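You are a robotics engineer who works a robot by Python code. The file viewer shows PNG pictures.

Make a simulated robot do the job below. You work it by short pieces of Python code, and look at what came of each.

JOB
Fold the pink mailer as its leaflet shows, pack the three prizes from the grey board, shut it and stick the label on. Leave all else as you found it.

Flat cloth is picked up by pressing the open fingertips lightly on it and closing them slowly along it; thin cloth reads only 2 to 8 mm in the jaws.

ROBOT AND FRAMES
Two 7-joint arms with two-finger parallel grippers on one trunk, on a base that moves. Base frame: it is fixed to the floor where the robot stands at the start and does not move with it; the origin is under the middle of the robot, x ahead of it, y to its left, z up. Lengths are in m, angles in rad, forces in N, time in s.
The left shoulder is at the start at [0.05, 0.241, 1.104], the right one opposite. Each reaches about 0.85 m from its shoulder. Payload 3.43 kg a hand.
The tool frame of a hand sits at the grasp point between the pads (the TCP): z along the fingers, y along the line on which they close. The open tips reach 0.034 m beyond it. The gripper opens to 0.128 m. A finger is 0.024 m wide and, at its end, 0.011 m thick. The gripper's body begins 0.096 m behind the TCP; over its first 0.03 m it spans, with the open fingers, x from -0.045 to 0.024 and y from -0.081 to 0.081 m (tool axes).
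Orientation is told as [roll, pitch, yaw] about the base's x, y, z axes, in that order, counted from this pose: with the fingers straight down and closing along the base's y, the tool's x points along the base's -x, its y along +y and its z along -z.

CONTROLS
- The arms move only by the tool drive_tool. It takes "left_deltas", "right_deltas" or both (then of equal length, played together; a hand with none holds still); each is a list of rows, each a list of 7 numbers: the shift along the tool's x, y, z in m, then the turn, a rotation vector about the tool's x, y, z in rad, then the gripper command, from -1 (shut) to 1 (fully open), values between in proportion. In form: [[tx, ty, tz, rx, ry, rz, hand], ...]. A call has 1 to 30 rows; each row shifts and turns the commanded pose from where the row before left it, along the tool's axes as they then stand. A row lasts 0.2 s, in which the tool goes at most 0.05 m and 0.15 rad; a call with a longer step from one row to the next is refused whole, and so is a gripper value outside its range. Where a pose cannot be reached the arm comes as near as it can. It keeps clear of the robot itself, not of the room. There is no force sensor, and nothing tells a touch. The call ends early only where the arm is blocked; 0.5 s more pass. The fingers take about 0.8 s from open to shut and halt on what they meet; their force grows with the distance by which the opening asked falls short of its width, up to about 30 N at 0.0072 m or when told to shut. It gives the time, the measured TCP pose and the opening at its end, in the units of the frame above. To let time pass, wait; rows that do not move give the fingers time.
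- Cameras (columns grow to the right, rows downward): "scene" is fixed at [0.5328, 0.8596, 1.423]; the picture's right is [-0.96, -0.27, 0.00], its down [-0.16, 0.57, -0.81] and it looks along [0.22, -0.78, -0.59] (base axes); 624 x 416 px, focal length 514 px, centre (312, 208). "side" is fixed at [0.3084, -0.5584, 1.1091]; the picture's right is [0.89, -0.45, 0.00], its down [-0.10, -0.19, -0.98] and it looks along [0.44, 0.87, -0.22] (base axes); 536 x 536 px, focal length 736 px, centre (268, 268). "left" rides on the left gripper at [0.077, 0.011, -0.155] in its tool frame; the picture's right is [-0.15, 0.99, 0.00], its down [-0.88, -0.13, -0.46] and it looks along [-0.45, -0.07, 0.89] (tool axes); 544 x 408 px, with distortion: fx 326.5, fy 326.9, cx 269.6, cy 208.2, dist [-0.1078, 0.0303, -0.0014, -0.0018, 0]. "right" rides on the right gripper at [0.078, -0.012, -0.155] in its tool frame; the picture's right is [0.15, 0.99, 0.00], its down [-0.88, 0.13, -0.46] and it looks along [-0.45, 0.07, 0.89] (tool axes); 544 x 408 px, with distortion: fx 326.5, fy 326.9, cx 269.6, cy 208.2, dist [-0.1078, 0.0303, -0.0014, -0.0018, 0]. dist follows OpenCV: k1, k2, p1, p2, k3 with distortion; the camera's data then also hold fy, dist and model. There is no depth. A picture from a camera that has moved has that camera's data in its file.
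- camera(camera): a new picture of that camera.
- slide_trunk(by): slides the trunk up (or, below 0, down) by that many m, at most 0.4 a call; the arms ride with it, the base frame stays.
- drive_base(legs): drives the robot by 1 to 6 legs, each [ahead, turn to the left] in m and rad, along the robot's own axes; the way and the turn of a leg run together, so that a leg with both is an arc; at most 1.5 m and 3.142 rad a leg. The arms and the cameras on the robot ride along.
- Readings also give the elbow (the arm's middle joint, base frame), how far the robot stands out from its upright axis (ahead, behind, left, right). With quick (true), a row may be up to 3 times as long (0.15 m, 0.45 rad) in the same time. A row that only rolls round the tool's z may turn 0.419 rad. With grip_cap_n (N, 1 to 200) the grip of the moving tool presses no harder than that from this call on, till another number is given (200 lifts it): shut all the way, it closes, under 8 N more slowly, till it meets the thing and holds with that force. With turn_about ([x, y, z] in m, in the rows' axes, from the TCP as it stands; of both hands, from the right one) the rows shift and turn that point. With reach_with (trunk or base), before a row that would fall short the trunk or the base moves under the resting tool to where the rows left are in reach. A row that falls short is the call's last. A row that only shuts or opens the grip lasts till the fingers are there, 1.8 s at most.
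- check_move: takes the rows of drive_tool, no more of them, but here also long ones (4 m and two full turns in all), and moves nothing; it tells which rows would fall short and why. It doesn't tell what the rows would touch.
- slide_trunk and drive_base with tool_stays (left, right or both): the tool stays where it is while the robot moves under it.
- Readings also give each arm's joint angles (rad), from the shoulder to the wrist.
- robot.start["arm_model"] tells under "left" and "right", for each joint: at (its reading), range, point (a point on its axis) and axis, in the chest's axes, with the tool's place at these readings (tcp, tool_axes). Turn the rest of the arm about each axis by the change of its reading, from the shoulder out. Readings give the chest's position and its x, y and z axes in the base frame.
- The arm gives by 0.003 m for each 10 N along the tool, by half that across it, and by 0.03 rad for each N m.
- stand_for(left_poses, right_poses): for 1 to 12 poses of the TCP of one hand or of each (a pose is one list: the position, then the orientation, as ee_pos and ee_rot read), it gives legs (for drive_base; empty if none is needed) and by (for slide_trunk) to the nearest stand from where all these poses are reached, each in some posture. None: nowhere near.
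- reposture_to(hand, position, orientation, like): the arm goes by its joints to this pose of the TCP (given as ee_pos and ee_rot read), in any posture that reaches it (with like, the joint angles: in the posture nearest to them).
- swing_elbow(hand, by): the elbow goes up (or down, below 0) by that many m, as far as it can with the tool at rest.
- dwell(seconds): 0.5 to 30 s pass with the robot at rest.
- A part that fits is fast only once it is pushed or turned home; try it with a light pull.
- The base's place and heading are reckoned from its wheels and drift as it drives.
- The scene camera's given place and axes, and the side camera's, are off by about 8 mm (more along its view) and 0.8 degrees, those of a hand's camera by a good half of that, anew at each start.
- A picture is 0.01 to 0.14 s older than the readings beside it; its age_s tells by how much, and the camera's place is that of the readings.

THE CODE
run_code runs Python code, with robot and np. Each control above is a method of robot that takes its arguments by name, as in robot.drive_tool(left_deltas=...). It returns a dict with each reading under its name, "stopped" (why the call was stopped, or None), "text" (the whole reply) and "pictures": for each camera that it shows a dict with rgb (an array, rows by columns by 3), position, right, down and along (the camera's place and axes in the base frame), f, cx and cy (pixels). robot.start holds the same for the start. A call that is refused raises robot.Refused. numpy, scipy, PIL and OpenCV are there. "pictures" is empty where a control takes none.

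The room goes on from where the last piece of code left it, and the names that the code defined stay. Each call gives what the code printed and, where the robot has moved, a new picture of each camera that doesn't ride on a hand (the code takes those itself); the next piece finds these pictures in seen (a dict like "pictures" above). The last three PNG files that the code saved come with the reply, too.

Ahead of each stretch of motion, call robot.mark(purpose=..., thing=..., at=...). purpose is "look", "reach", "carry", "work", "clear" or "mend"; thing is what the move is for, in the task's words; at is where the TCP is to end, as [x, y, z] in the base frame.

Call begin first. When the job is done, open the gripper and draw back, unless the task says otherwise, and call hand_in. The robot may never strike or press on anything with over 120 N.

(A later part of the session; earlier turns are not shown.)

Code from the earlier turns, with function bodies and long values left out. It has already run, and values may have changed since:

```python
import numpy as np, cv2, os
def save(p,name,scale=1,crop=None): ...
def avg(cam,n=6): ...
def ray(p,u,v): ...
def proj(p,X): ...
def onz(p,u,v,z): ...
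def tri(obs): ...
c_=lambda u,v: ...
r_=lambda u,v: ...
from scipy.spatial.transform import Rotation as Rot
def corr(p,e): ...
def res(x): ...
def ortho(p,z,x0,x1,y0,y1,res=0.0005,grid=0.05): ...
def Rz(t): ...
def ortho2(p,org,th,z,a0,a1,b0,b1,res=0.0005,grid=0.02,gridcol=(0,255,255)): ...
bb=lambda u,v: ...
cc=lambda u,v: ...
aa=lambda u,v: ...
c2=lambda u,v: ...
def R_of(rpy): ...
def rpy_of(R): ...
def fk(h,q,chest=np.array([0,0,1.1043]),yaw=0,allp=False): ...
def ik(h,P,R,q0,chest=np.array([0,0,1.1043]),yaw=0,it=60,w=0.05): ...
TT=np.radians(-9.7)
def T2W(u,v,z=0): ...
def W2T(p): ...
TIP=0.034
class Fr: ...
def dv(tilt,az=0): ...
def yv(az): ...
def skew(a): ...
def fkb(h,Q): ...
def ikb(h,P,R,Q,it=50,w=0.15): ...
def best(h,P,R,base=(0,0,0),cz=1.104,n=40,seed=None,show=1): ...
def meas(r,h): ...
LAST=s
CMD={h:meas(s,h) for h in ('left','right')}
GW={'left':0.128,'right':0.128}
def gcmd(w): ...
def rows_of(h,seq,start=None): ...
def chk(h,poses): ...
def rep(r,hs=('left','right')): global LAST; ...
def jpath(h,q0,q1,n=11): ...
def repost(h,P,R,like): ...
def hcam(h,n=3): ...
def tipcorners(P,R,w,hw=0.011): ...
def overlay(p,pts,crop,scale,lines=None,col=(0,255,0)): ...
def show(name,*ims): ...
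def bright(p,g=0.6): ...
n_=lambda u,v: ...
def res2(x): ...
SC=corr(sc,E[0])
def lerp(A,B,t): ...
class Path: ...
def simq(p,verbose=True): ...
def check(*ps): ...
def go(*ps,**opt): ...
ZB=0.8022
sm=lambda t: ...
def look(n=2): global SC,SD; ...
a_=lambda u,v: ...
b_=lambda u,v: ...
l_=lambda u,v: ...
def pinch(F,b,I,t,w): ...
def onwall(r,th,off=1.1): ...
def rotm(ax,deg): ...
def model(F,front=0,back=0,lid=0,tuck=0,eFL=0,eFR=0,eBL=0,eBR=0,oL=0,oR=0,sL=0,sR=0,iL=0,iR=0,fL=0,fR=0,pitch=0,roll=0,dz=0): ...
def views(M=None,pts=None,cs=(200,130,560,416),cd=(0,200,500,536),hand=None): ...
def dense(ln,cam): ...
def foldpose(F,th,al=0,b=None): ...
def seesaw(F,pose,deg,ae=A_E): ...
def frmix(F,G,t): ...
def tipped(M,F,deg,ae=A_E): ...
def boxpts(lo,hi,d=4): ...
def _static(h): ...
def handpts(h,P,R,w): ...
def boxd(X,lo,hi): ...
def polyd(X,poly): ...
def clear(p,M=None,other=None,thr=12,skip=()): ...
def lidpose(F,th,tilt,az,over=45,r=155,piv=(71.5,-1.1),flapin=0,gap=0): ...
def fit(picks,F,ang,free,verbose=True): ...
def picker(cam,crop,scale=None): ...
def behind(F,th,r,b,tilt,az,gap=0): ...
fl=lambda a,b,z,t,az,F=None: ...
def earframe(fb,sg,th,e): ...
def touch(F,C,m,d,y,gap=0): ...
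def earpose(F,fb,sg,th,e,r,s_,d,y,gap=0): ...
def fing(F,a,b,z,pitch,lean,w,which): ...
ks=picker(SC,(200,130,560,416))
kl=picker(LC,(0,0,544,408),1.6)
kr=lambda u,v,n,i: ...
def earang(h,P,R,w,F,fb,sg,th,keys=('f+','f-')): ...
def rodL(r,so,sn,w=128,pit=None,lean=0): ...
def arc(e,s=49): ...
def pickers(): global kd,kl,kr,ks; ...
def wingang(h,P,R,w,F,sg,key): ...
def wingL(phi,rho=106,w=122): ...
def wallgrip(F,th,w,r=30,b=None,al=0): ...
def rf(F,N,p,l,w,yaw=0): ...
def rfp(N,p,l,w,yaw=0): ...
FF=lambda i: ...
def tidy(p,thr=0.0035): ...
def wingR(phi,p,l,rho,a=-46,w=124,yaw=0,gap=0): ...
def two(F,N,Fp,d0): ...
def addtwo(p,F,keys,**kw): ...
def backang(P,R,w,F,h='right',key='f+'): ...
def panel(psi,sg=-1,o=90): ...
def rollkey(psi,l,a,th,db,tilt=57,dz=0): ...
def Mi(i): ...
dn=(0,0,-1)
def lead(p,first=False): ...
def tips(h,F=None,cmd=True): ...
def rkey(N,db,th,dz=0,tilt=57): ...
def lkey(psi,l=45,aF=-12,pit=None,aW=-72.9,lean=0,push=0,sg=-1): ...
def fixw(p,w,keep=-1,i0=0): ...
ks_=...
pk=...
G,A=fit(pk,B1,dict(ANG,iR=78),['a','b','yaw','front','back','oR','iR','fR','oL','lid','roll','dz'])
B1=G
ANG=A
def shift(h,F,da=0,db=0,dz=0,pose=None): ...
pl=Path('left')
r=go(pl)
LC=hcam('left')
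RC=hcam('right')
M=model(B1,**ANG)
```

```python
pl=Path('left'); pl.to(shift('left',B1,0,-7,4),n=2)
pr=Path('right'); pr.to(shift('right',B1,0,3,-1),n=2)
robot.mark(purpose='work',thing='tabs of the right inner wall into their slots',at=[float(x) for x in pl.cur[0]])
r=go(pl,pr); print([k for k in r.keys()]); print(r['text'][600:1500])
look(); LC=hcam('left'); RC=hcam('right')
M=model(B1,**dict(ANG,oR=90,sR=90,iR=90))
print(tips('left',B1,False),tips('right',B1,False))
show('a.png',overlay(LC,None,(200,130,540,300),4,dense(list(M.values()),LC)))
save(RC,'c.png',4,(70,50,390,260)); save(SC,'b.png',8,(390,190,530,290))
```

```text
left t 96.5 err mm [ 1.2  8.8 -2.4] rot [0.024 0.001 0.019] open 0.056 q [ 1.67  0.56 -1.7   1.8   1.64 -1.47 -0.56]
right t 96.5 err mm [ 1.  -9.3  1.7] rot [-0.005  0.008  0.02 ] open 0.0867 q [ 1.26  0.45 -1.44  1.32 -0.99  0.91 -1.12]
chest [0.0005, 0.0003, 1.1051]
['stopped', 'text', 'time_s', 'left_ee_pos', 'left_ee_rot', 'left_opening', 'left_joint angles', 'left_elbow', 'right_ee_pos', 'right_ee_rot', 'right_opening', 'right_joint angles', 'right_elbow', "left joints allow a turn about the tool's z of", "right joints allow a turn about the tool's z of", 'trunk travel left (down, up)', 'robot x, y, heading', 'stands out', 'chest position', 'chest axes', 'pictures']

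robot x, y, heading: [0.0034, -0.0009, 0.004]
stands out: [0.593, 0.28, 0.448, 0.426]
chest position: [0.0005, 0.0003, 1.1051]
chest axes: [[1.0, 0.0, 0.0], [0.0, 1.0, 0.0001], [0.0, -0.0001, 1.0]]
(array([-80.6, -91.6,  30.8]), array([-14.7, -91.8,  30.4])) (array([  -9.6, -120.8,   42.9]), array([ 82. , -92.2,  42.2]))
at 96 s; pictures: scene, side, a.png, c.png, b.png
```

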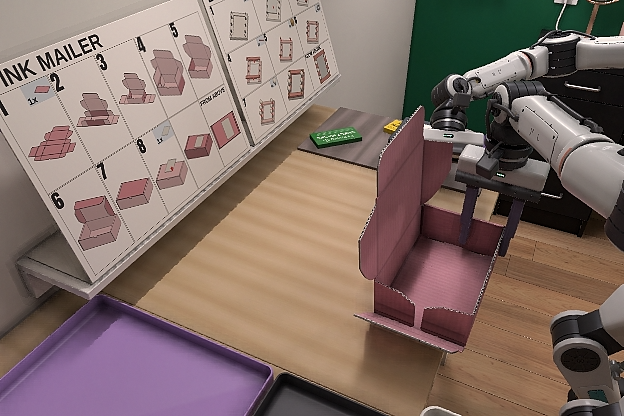

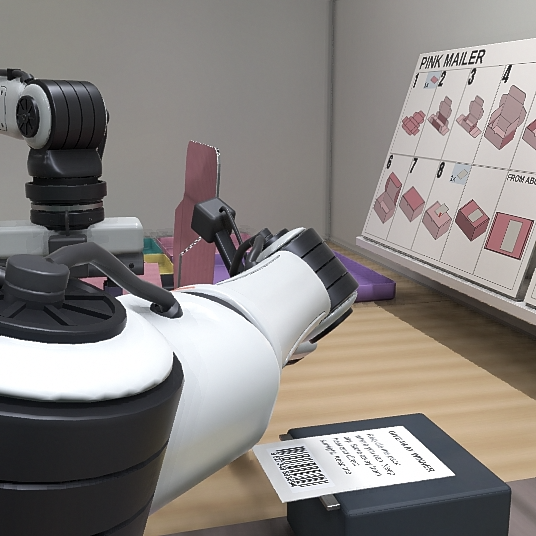

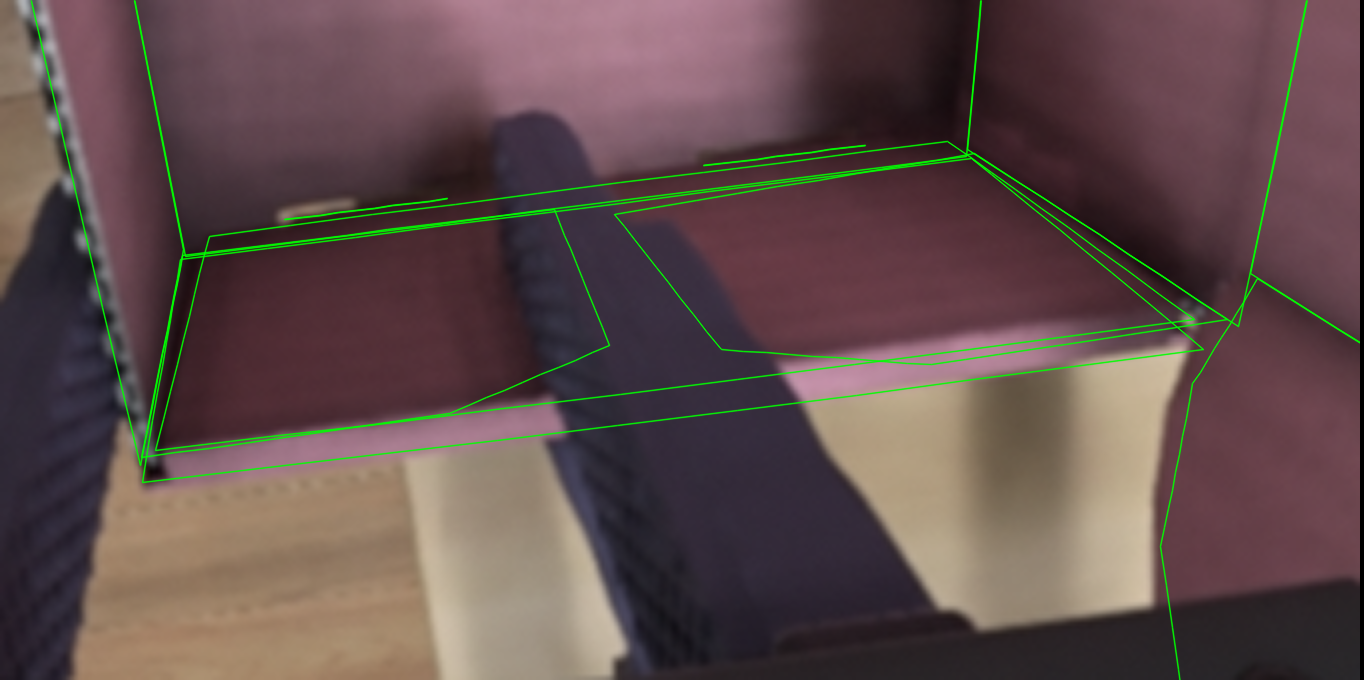

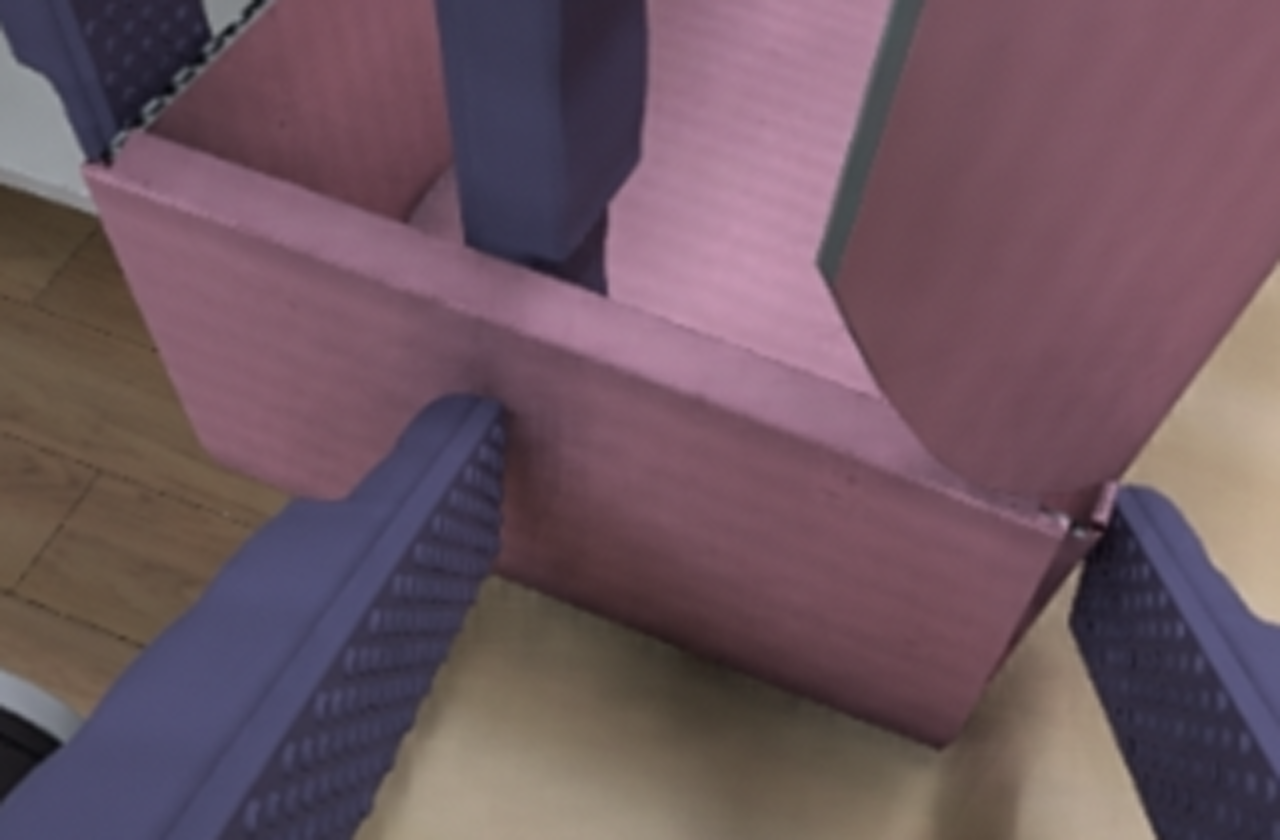

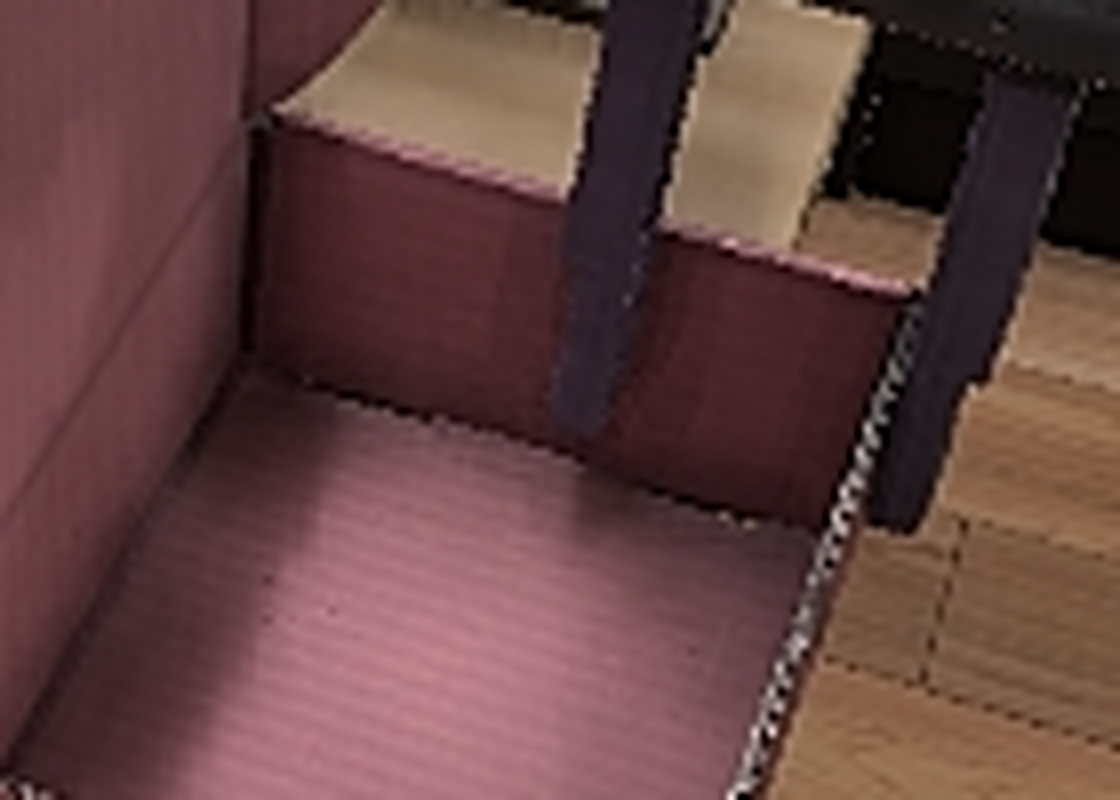

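```python
LCa,RCa,SCa=LC,RC,SC
pl=Path('left'); pl.to(shift('left',B1,0,1,-15),n=3)
robot.mark(purpose='work',thing='top of the right inner wall down',at=[float(x) for x in pl.cur[0]])
r=go(pl)
look(); LC=hcam('left'); RC=hcam('right')
print(tips('left',B1,False),tips('right',B1,False))
show('a.png',overlay(LC,None,(200,130,540,300),4,None))
save(RC,'c.png',4,(70,50,390,260)); save(SC,'b.png',8,(390,190,530,290))
```

```text
left t 97.4 err mm [1.  6.9 6.6] rot [ 0.021 -0.009  0.024] open 0.056 q [ 1.65  0.56 -1.7   1.81  1.62 -1.45 -0.55]
right t 97.4 err mm [ 0.8 -9.3  1.4] rot [-0.004  0.006  0.022] open 0.0863 q [ 1.26  0.45 -1.44  1.32 -0.99  0.91 -1.13]
chest [-0.001, 0.0008, 1.1061]
(array([-80. , -92.6,  24.5]), array([-14. , -92.5,  24.7])) (array([  -9.8, -120.9,   42.5]), array([ 81.8, -92.2,  42. ]))
at 97 s; pictures: scene, side, a.png, c.png, b.png
```

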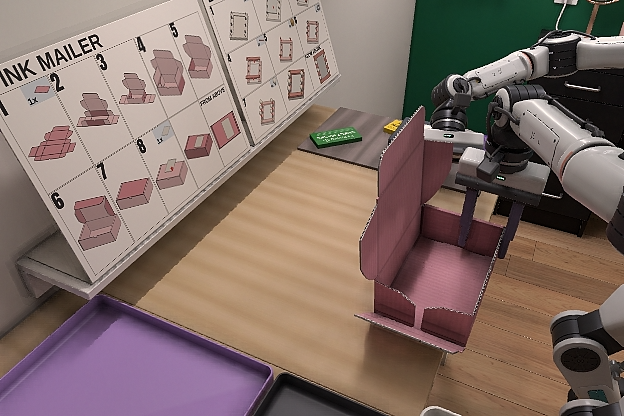

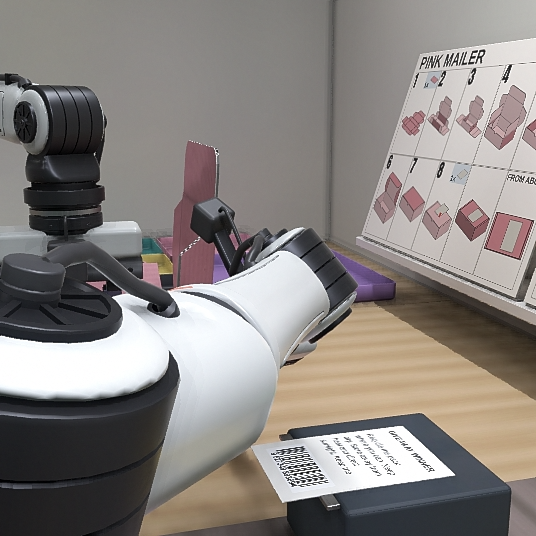

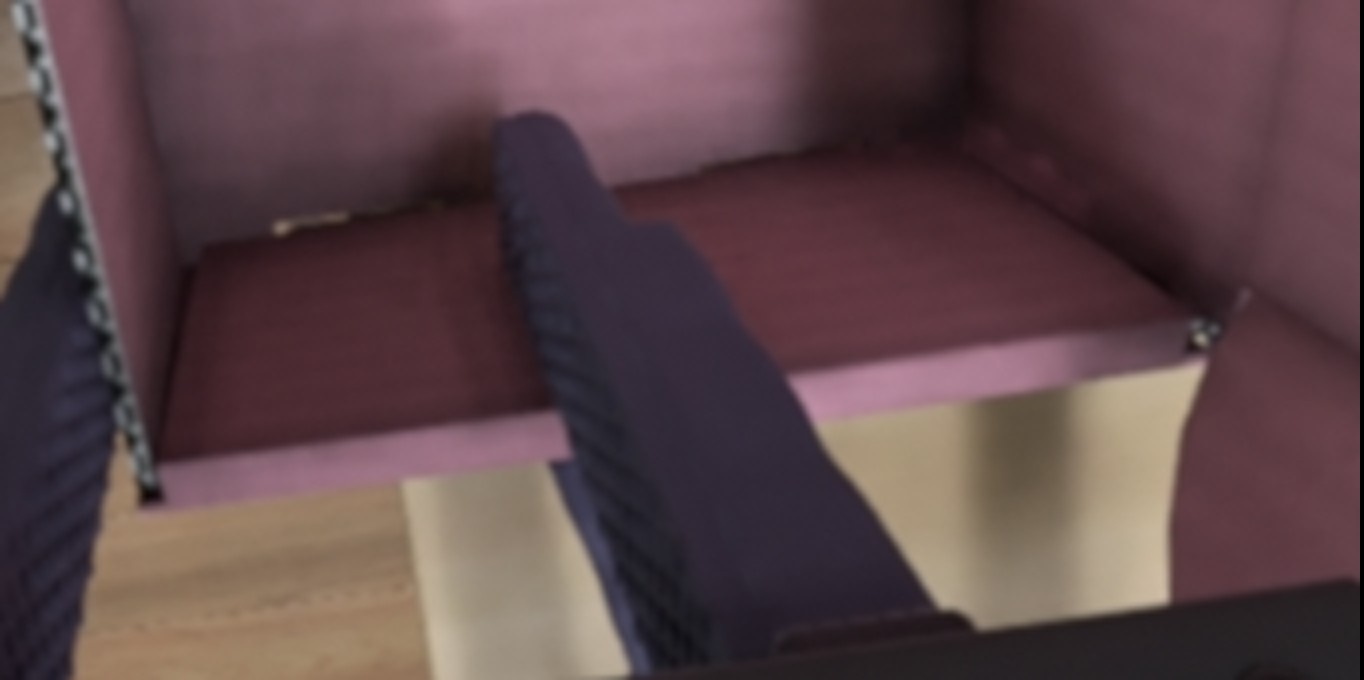

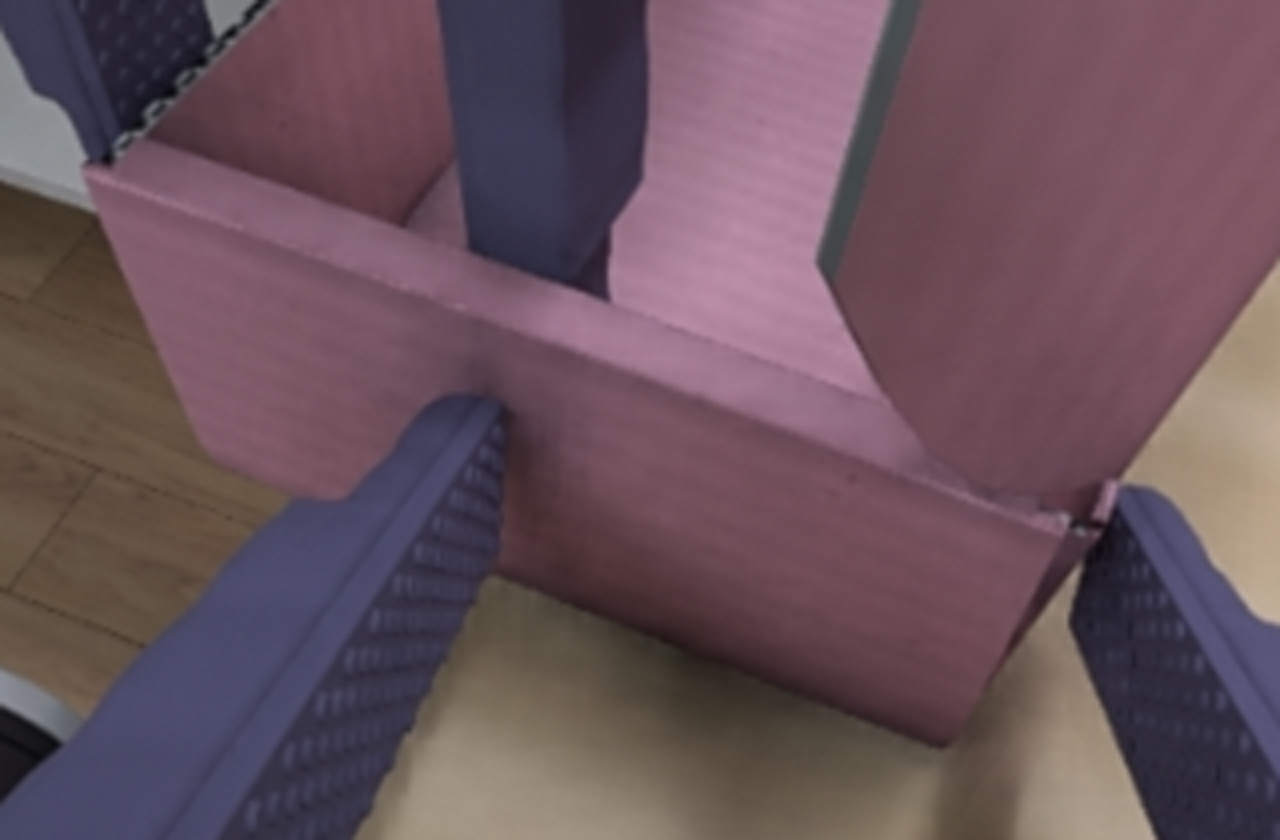

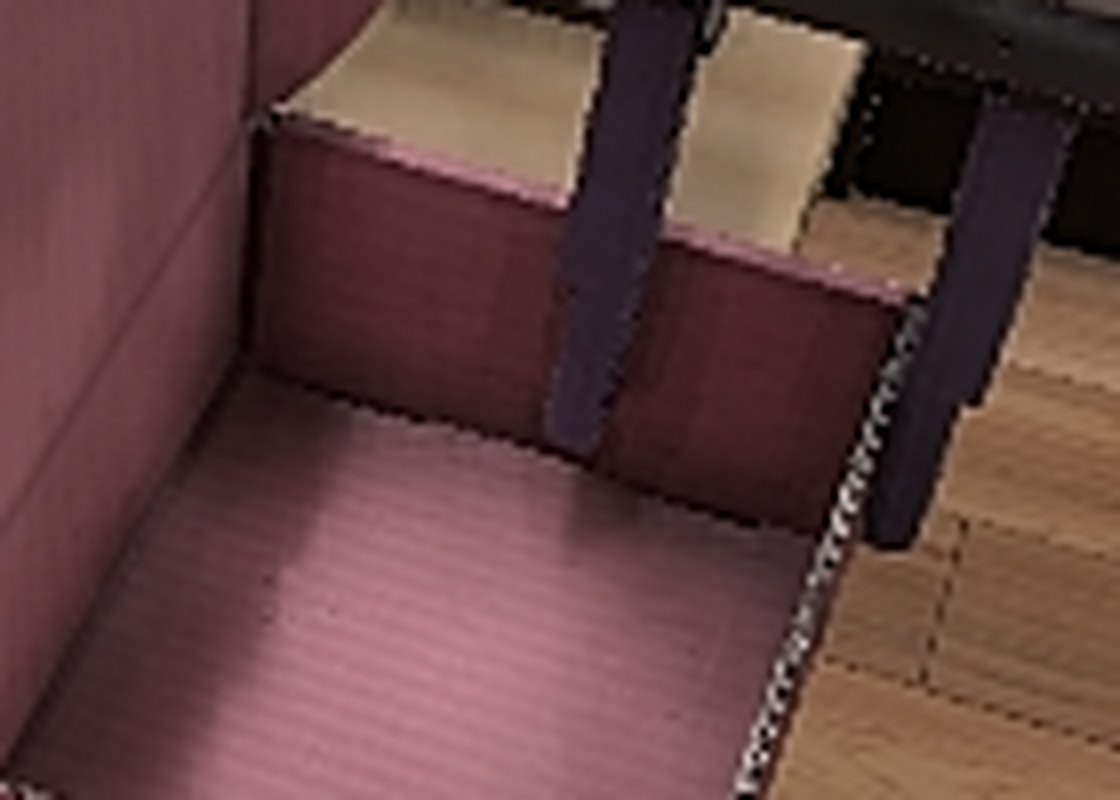

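```python
pl=Path('left'); pl.to(shift('left',B1,0,8,1),n=1).to(shift('left',B1,-2,18,5),n=1).to(shift('left',B1,-5,32,14),n=1)
pr=Path('right'); pr.to(shift('right',B1,0,-8,0),n=1).to(shift('right',B1,3,-14,2),n=2)
robot.mark(purpose='clear',thing='right inner wall of the pink mailer',at=[float(x) for x in pl.cur[0]])
r=go(pl,pr)
look(); LC=hcam('left'); RC=hcam('right')
print(tips('left',B1,False),tips('right',B1,False))
ANG.update(oR=90,sR=90,iR=90,front=87,back=85)
views(model(B1,**ANG),hand=[LC,RC]); save(LC,'b.png',3.5,(190,130,540,320))
```

```text
left t 98.6 err mm [-0.2  0.8  0.8] rot [-0.001 -0.004 -0.004] open 0.056 q [ 1.66  0.65 -1.69  1.84  1.64 -1.46 -0.63]
right t 98.6 err mm [ 1.1 -0.3  0.7] rot [-0.002  0.003 -0.   ] open 0.0865 q [ 1.26  0.48 -1.44  1.36 -1.    0.88 -1.1 ]
chest [0.0003, 0.0007, 1.1069]
(array([-84.9, -66.7,  32.7]), array([-18.9, -68.5,  33. ])) (array([  -8.2, -124.8,   43.7]), array([ 84. , -98.1,  43.5]))
at 99 s; pictures: scene, side, a.png, c.png, b.png
```

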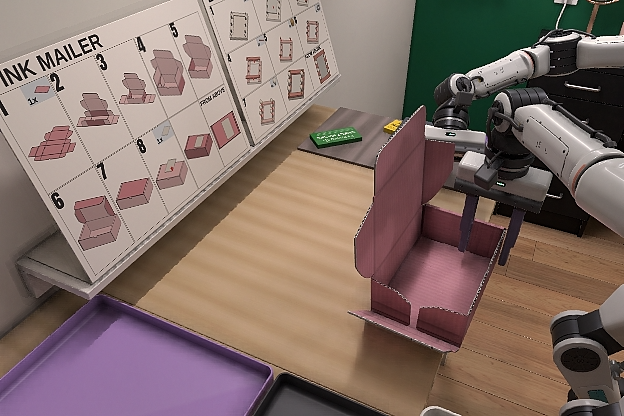

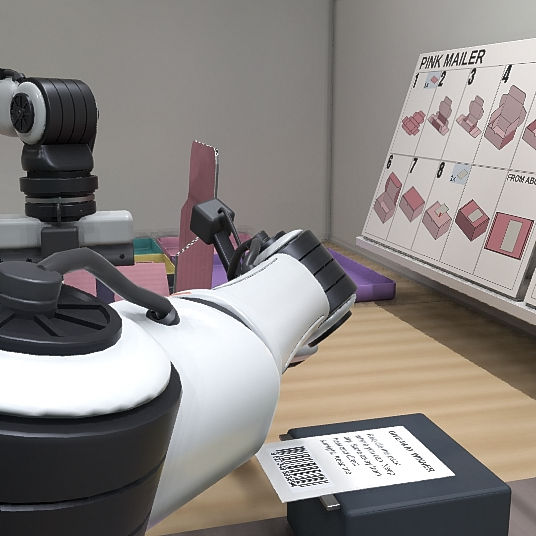

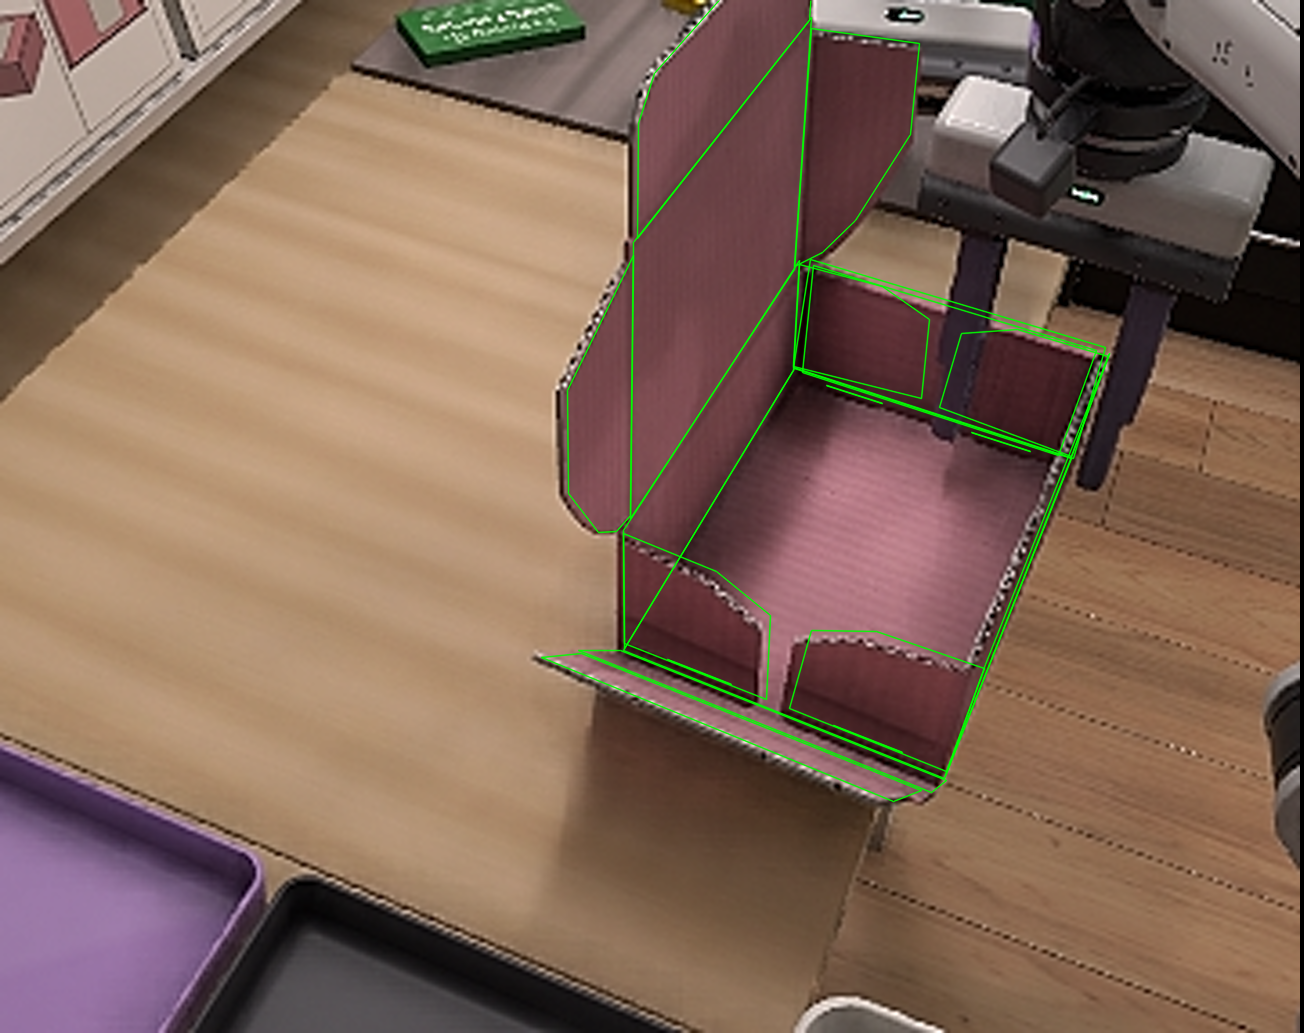

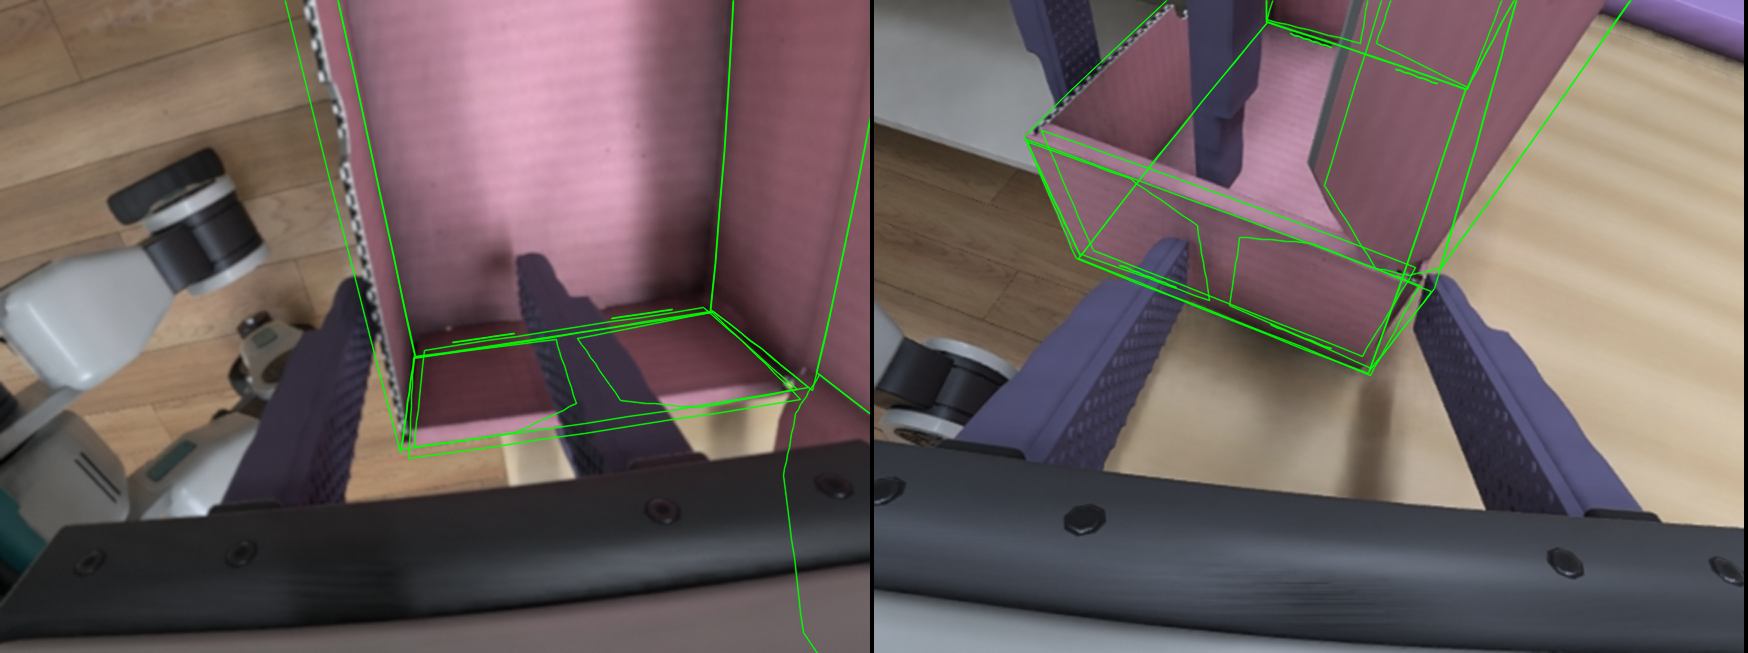

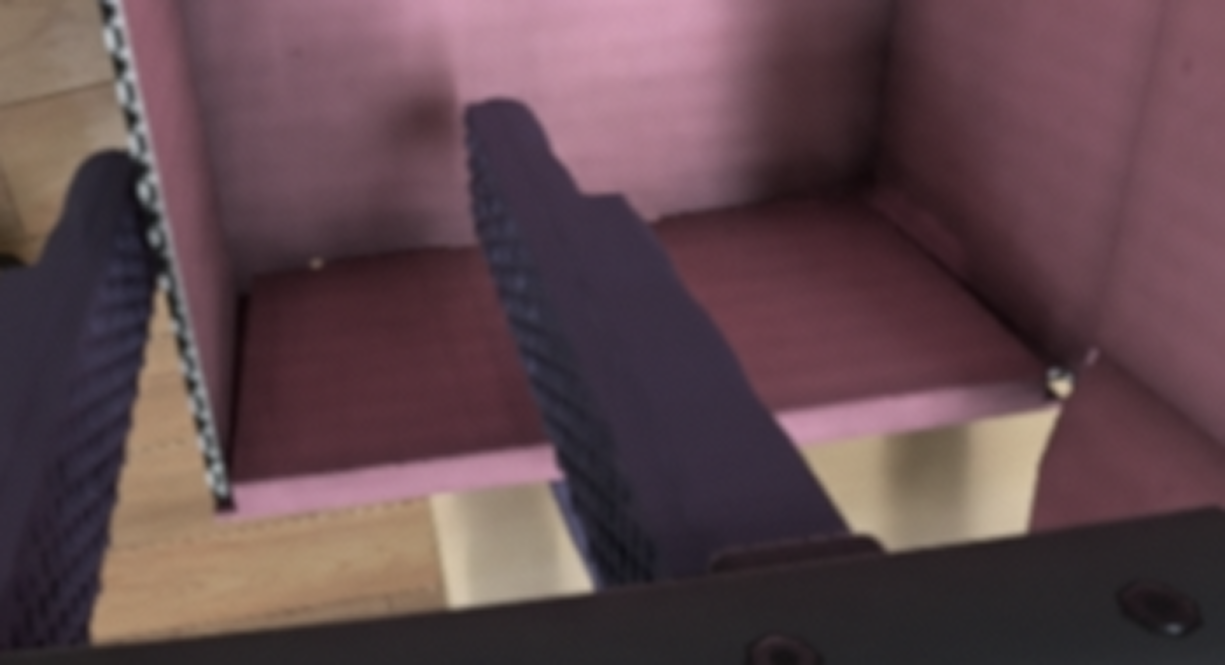

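```python
pickers()
pk=[kl(408,444,'oR',3),kl(447,329,'slotR-1',1),kr(1026,135,'oR',3),kr(1078,256,'oR',0),kr(1368,371,'oR',1),kr(1415,281,'oR',2),kr(1291,34,'slotL-1',1),
    ks(626,243,'lid',2),ks(559,388,'fL',4),ks(619,535,'back',2),ks(973,666,'front',2),ks(535,656,'iL',2),ks(917,46,'fR',4),ks(1103,358,'front',3),ks(619,648,'back',1)]
G,A=fit(pk,B1,dict(ANG),['a','b','yaw','front','back','oR','fR','oL','lid'])
print(W2T(G.c),np.degrees(G.th-TT)); B1=G; ANG=A; ANG.update(eFL=86,eBL=86,fR=43)
BF=Fr(T2W(0.52,0.18,ZB),TT)
def rgrip(F,b=-48,z=30,lean=28,th=None):
    t=np.radians(ANG['front'] if th is None else th); a=-71.5-(z+1.1)/np.tan(t)
    Q=rotm((0,-1,0),90-np.degrees(t))@rotm((1,0,0),lean); return F.tip(a,b,z,Q@np.array([0,0,-1.]),Q@np.array([1.,0,0]))
def lb(F,N,lean,w,pit=15,yaw=0):
    "left hand closing along b; N = tip of the inner (right) finger"
    Q=rotm((0,0,1),yaw)@rotm((-1,0,0),lean)@rotm((0,-1,0),pit); d=Q@np.array([0,0,-1.]); y=Q@np.array([0,1.,0])
    return F.tip(*(np.array(N,float)+y*(w/2+5)),d,y)
pl=Path('left')
pl.thru([B1.tip(-52,-45,88,dv(3,0),(1,0,0)),B1.tip(-45,45,135,dv(10,0),yv(-60)),lb(B1,(0,130,150),15,54,15,-20),lb(B1,(45,150,135),32,54,15)],[0.056]*4,step=0.036)
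pr=Path('right')
pr.to(shift('right',B1,2,-22,12),n=1)
pr.thru([rf(B1,(-45,-150,82),0,52,70,8),rgrip(B1,-92,105,36),rgrip(B1,-72,76,28),rgrip(B1)],[0.07,0.046,0.036,0.03],step=0.034); tidy(pr)
print(len(pl),len(pr))
for i,(P,R,w) in enumerate(pr.seq): print('R',i,np.round(B1.inv(P+TIP*R[:,2]-R[:,1]*(w/2+.005))),np.round(B1.inv(P+TIP*R[:,2]+R[:,1]*(w/2+.005))),round(w*1000,1))
for i,(P,R,w) in enumerate(pl.seq): print('L',i,np.round(B1.inv(P+TIP*R[:,2]-R[:,1]*(w/2+.005))),np.round(B1.inv(P+TIP*R[:,2]+R[:,1]*(w/2+.005))),round(w*1000,1))
Mn=model(B1,**ANG)
clear(pr,Mn,other=pl,thr=12); clear(pl,Mn,other=False,thr=12); check(pl,pr)
```

```text
{'a': -0.2, 'b': 2.5, 'yaw': -0.6, 'front': 89.5, 'back': 85.0, 'oR': 89.3, 'fR': 39.7, 'oL': 44.0, 'lid': 0.2} res px [6.3 5.2 0.7 2.2 0.5 0.6 1.8 0.  0.6 1.  0.1 0.1 0.7 0.9 0.6]
[0.4633 0.2738 0.8022] -3.526502693711245
16 8
R 0 [  -6. -149.   55.] [  86. -122.   55.] 86.0
R 1 [ -29. -149.   71.] [  57. -132.   70.] 76.8
R 2 [ -51. -140.   84.] [  26. -130.   83.] 67.4
R 3 [ -71. -122.   93.] [  -3. -117.   93.] 58.7
R 4 [ -90. -101.   99.] [ -30. -100.   99.] 49.9
R 5 [-97. -80.  88.] [-47. -80.  88.] 40.2
R 6 [-94. -64.  59.] [-50. -64.  60.] 34.0
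R 7 [-92. -48.  30.] [-52. -48.  30.] 30.0
L 0 [-84. -57.  62.] [-18. -57.  64.] 56.0
L 1 [-84. -37.  87.] [-18. -32.  91.] 56.0
L 2 [-82. -19. 102.] [-17.  -6. 108.] 56.0
L 3 [-79.  -2. 112.] [-17.  19. 120.] 56.0
L 4 [-74.  15. 120.] [-15.  42. 128.] 56.0
L 5 [-67.  31. 127.] [-11.  65. 133.] 56.0
L 6 [-58.  46. 132.] [ -7.  87. 136.] 56.0
L 7 [-49.  62. 137.] [ -2. 108. 138.] 56.0
L 8 [-38.  77. 140.] [  4. 128. 137.] 56.0
L 9 [-27.  92. 143.] [  9. 147. 136.] 56.0
L 10 [-15. 106. 145.] [ 15. 163. 133.] 56.0
L 11 [ -3. 118. 146.] [ 21. 178. 130.] 56.0
L 12 [  8. 129. 146.] [ 26. 189. 125.] 56.0
L 13 [ 21. 138. 144.] [ 32. 197. 118.] 56.0
L 14 [ 33. 143. 140.] [ 39. 201. 109.] 56.0
L 15 [ 45. 149. 136.] [ 45. 205. 101.] 56.0
   right ('f+', 'back') [(0, 5)]
   right ('f+', 'eBR') [(0, 5)]
   right ('f+', 'oR') [(0, 7)]
   right ('f+', 'fR') [(0, 12), (1, 3), (2, 9)]
   left ('f-', 'front') [(0, 6)]
   left ('f+', 'iL') [(14, 12), (15, 3)]
left 16 rows; model: worst margin 0.43 err 0.0000 end q [ 1.57  0.92 -1.42  0.9   2.07 -1.54 -0.15]
right 8 rows; model: worst margin 0.51 err 0.0000 end q [ 1.64  0.11 -1.76  1.66 -1.64  0.91  0.24]
every row is in reach
at 99 s; pictures: scene, side
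```

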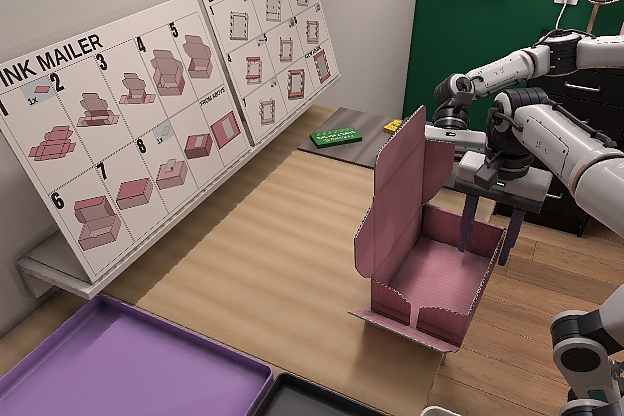

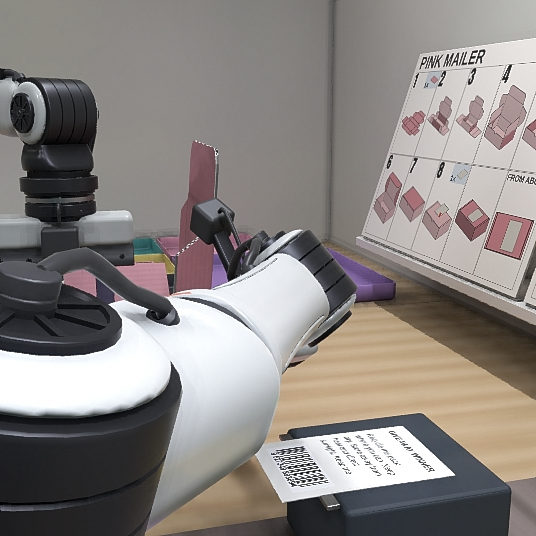

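```python
pr=Path('right')
pr.thru([rf(B1,(-12,-156,46),0,56,84,14),rf(B1,(-66,-158,50),0,52,66,6),rgrip(B1,-108,104,38),rgrip(B1,-72,76,28),rgrip(B1)],[0.084,0.066,0.046,0.036,0.03],step=0.034); tidy(pr)
ng=len(pr); pr.wait(1,0.012).wait(1,0.0).wait(1)
Fs=[frmix(B1,BF,sm(t)) for t in np.linspace(0,1,7)[1:]]; nd=len(pr)
for F in Fs: pr.to(rgrip(F),n=1)
FF=lambda i: B1 if i<nd else Fs[min(i-nd,5)]
pl=Path('left')
pl.thru([B1.tip(-52,-45,90,dv(3,0),(1,0,0)),B1.tip(-45,40,138,dv(10,0),yv(-60)),lb(B1,(0,115,155),15,56,15,-15),lb(B1,(20,140,160),30,56,15)],[0.056]*4,n=nd+3)
pl.thru([lb(BF,(3,236,125),42,56),lb(BF,(4,226,88),47,56)],n=5)
print(ng,nd,len(pl),len(pr))
clear(pr,lambda i:model(FF(i),**ANG),other=pl,thr=12,skip=('front',)); clear(pl,lambda i:model(FF(i),**ANG),other=False,thr=14); check(pl,pr)
print(max(np.linalg.norm(Rot.from_matrix(a[1].T@b[1]).as_rotvec()) for a,b in zip(pl.seq,pl.seq[1:])),max(np.linalg.norm(a[0]-b[0]) for a,b in zip(pl.seq,pl.seq[1:])))
```

```text
8 11 19 17
   right ('f+', 'oR') [(0, 10)]
   left ('f-', 'front') [(0, 6)]
   left ('f-', 'iL') [(17, 12), (18, 9)]
left 19 rows; model: worst margin 0.45 err 0.0000 end q [ 1.31  0.87 -1.23  0.73  2.21 -1.53 -0.25]
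right 17 rows; model: worst margin 0.52 err 0.0000 end q [ 1.53  0.43 -1.64  1.72 -1.57  1.01 -0.13]
every row is in reach
0.1389673883800042 0.037520826385653676
at 99 s; pictures: scene, side
```

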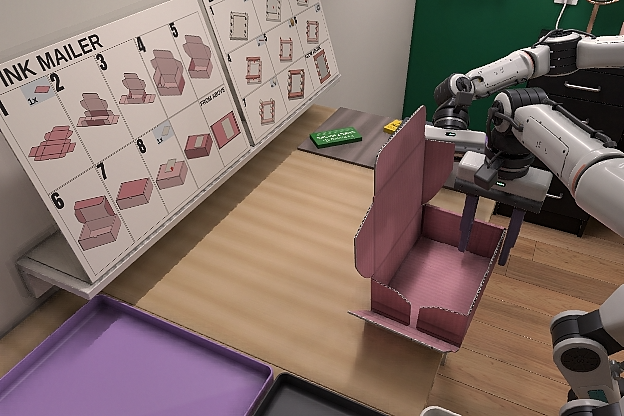

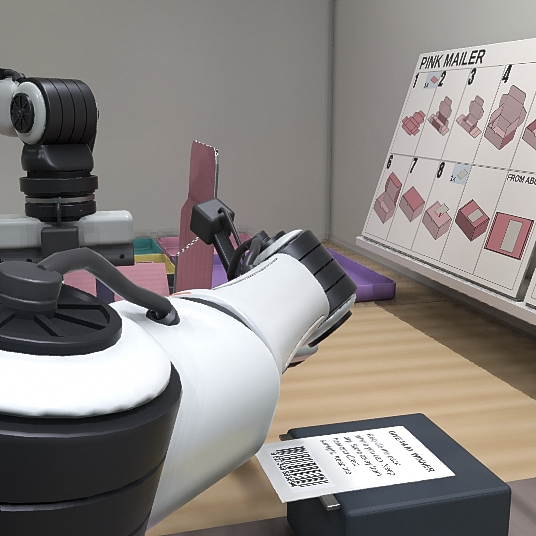

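```python
robot.mark(purpose='carry',thing='pink mailer fully onto the table',at=[float(x) for x in pr.cur[0]])
r=go(pl,pr)
B1=BF
look(); LC=hcam('left'); RC=hcam('right')
views(model(B1,**ANG),hand=[LC,RC])
```

```text
time_s: 101.8
left_ee_pos: [0.5481, 0.3572, 0.9787]
left_ee_rot: [-0.409, -0.252, -0.267]
left_opening: 0.056
left_joint angles: [1.742, 1.018, -1.559, 1.192, 2.025, -1.541, -0.106]
left_elbow: [0.2298, 0.4952, 1.1329]
right_ee_pos: [0.402, 0.1412, 0.8864]
right_ee_rot: [-0.081, 0.532, -1.789]
right_opening: 0.0
right_joint angles: [1.7, 0.171, -1.752, 1.698, -1.459, 0.859, 0.131]
right_elbow: [0.3595, -0.2766, 1.1388]
left joints allow a turn about the tool's z of: [2.967, -3.142]
right joints allow a turn about the tool's z of: [4.014, -3.142]
trunk travel left (down, up): [-0.274, 0.127]
robot x, y, heading: [0.0005, 0.0013, -0.005]
stands out: [0.584, 0.28, 0.553, 0.326]
chest position: [0.0003, 0.0003, 1.102]
chest axes: [[1.0, -0.0009, 0.0013], [0.0009, 1.0, -0.0006], [-0.0013, 0.0006, 1.0]]
stopped in row 14 (right hand): the arm was blocked; the commanded pose is now the measured one
STOPPED stopped in row 14 (right hand): the arm was blocked; the commanded pose is now the measured one
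left t 101.8 err mm [-36.   -2.   90.2] rot [ 0.407 -0.124 -0.195] open 0.056 q [ 1.74  1.02 -1.56  1.19  2.02 -1.54 -0.11]
right t 101.8 err mm [-59.2 102.3  24.2] rot [ 0.057  0.069 -0.009] open 0.0 q [ 1.7   0.17 -1.75  1.7  -1.46  0.86  0.13]
chest [0.0003, 0.0003, 1.102]
at 102 s; pictures: scene, side, a.png, b.png, c.png
```

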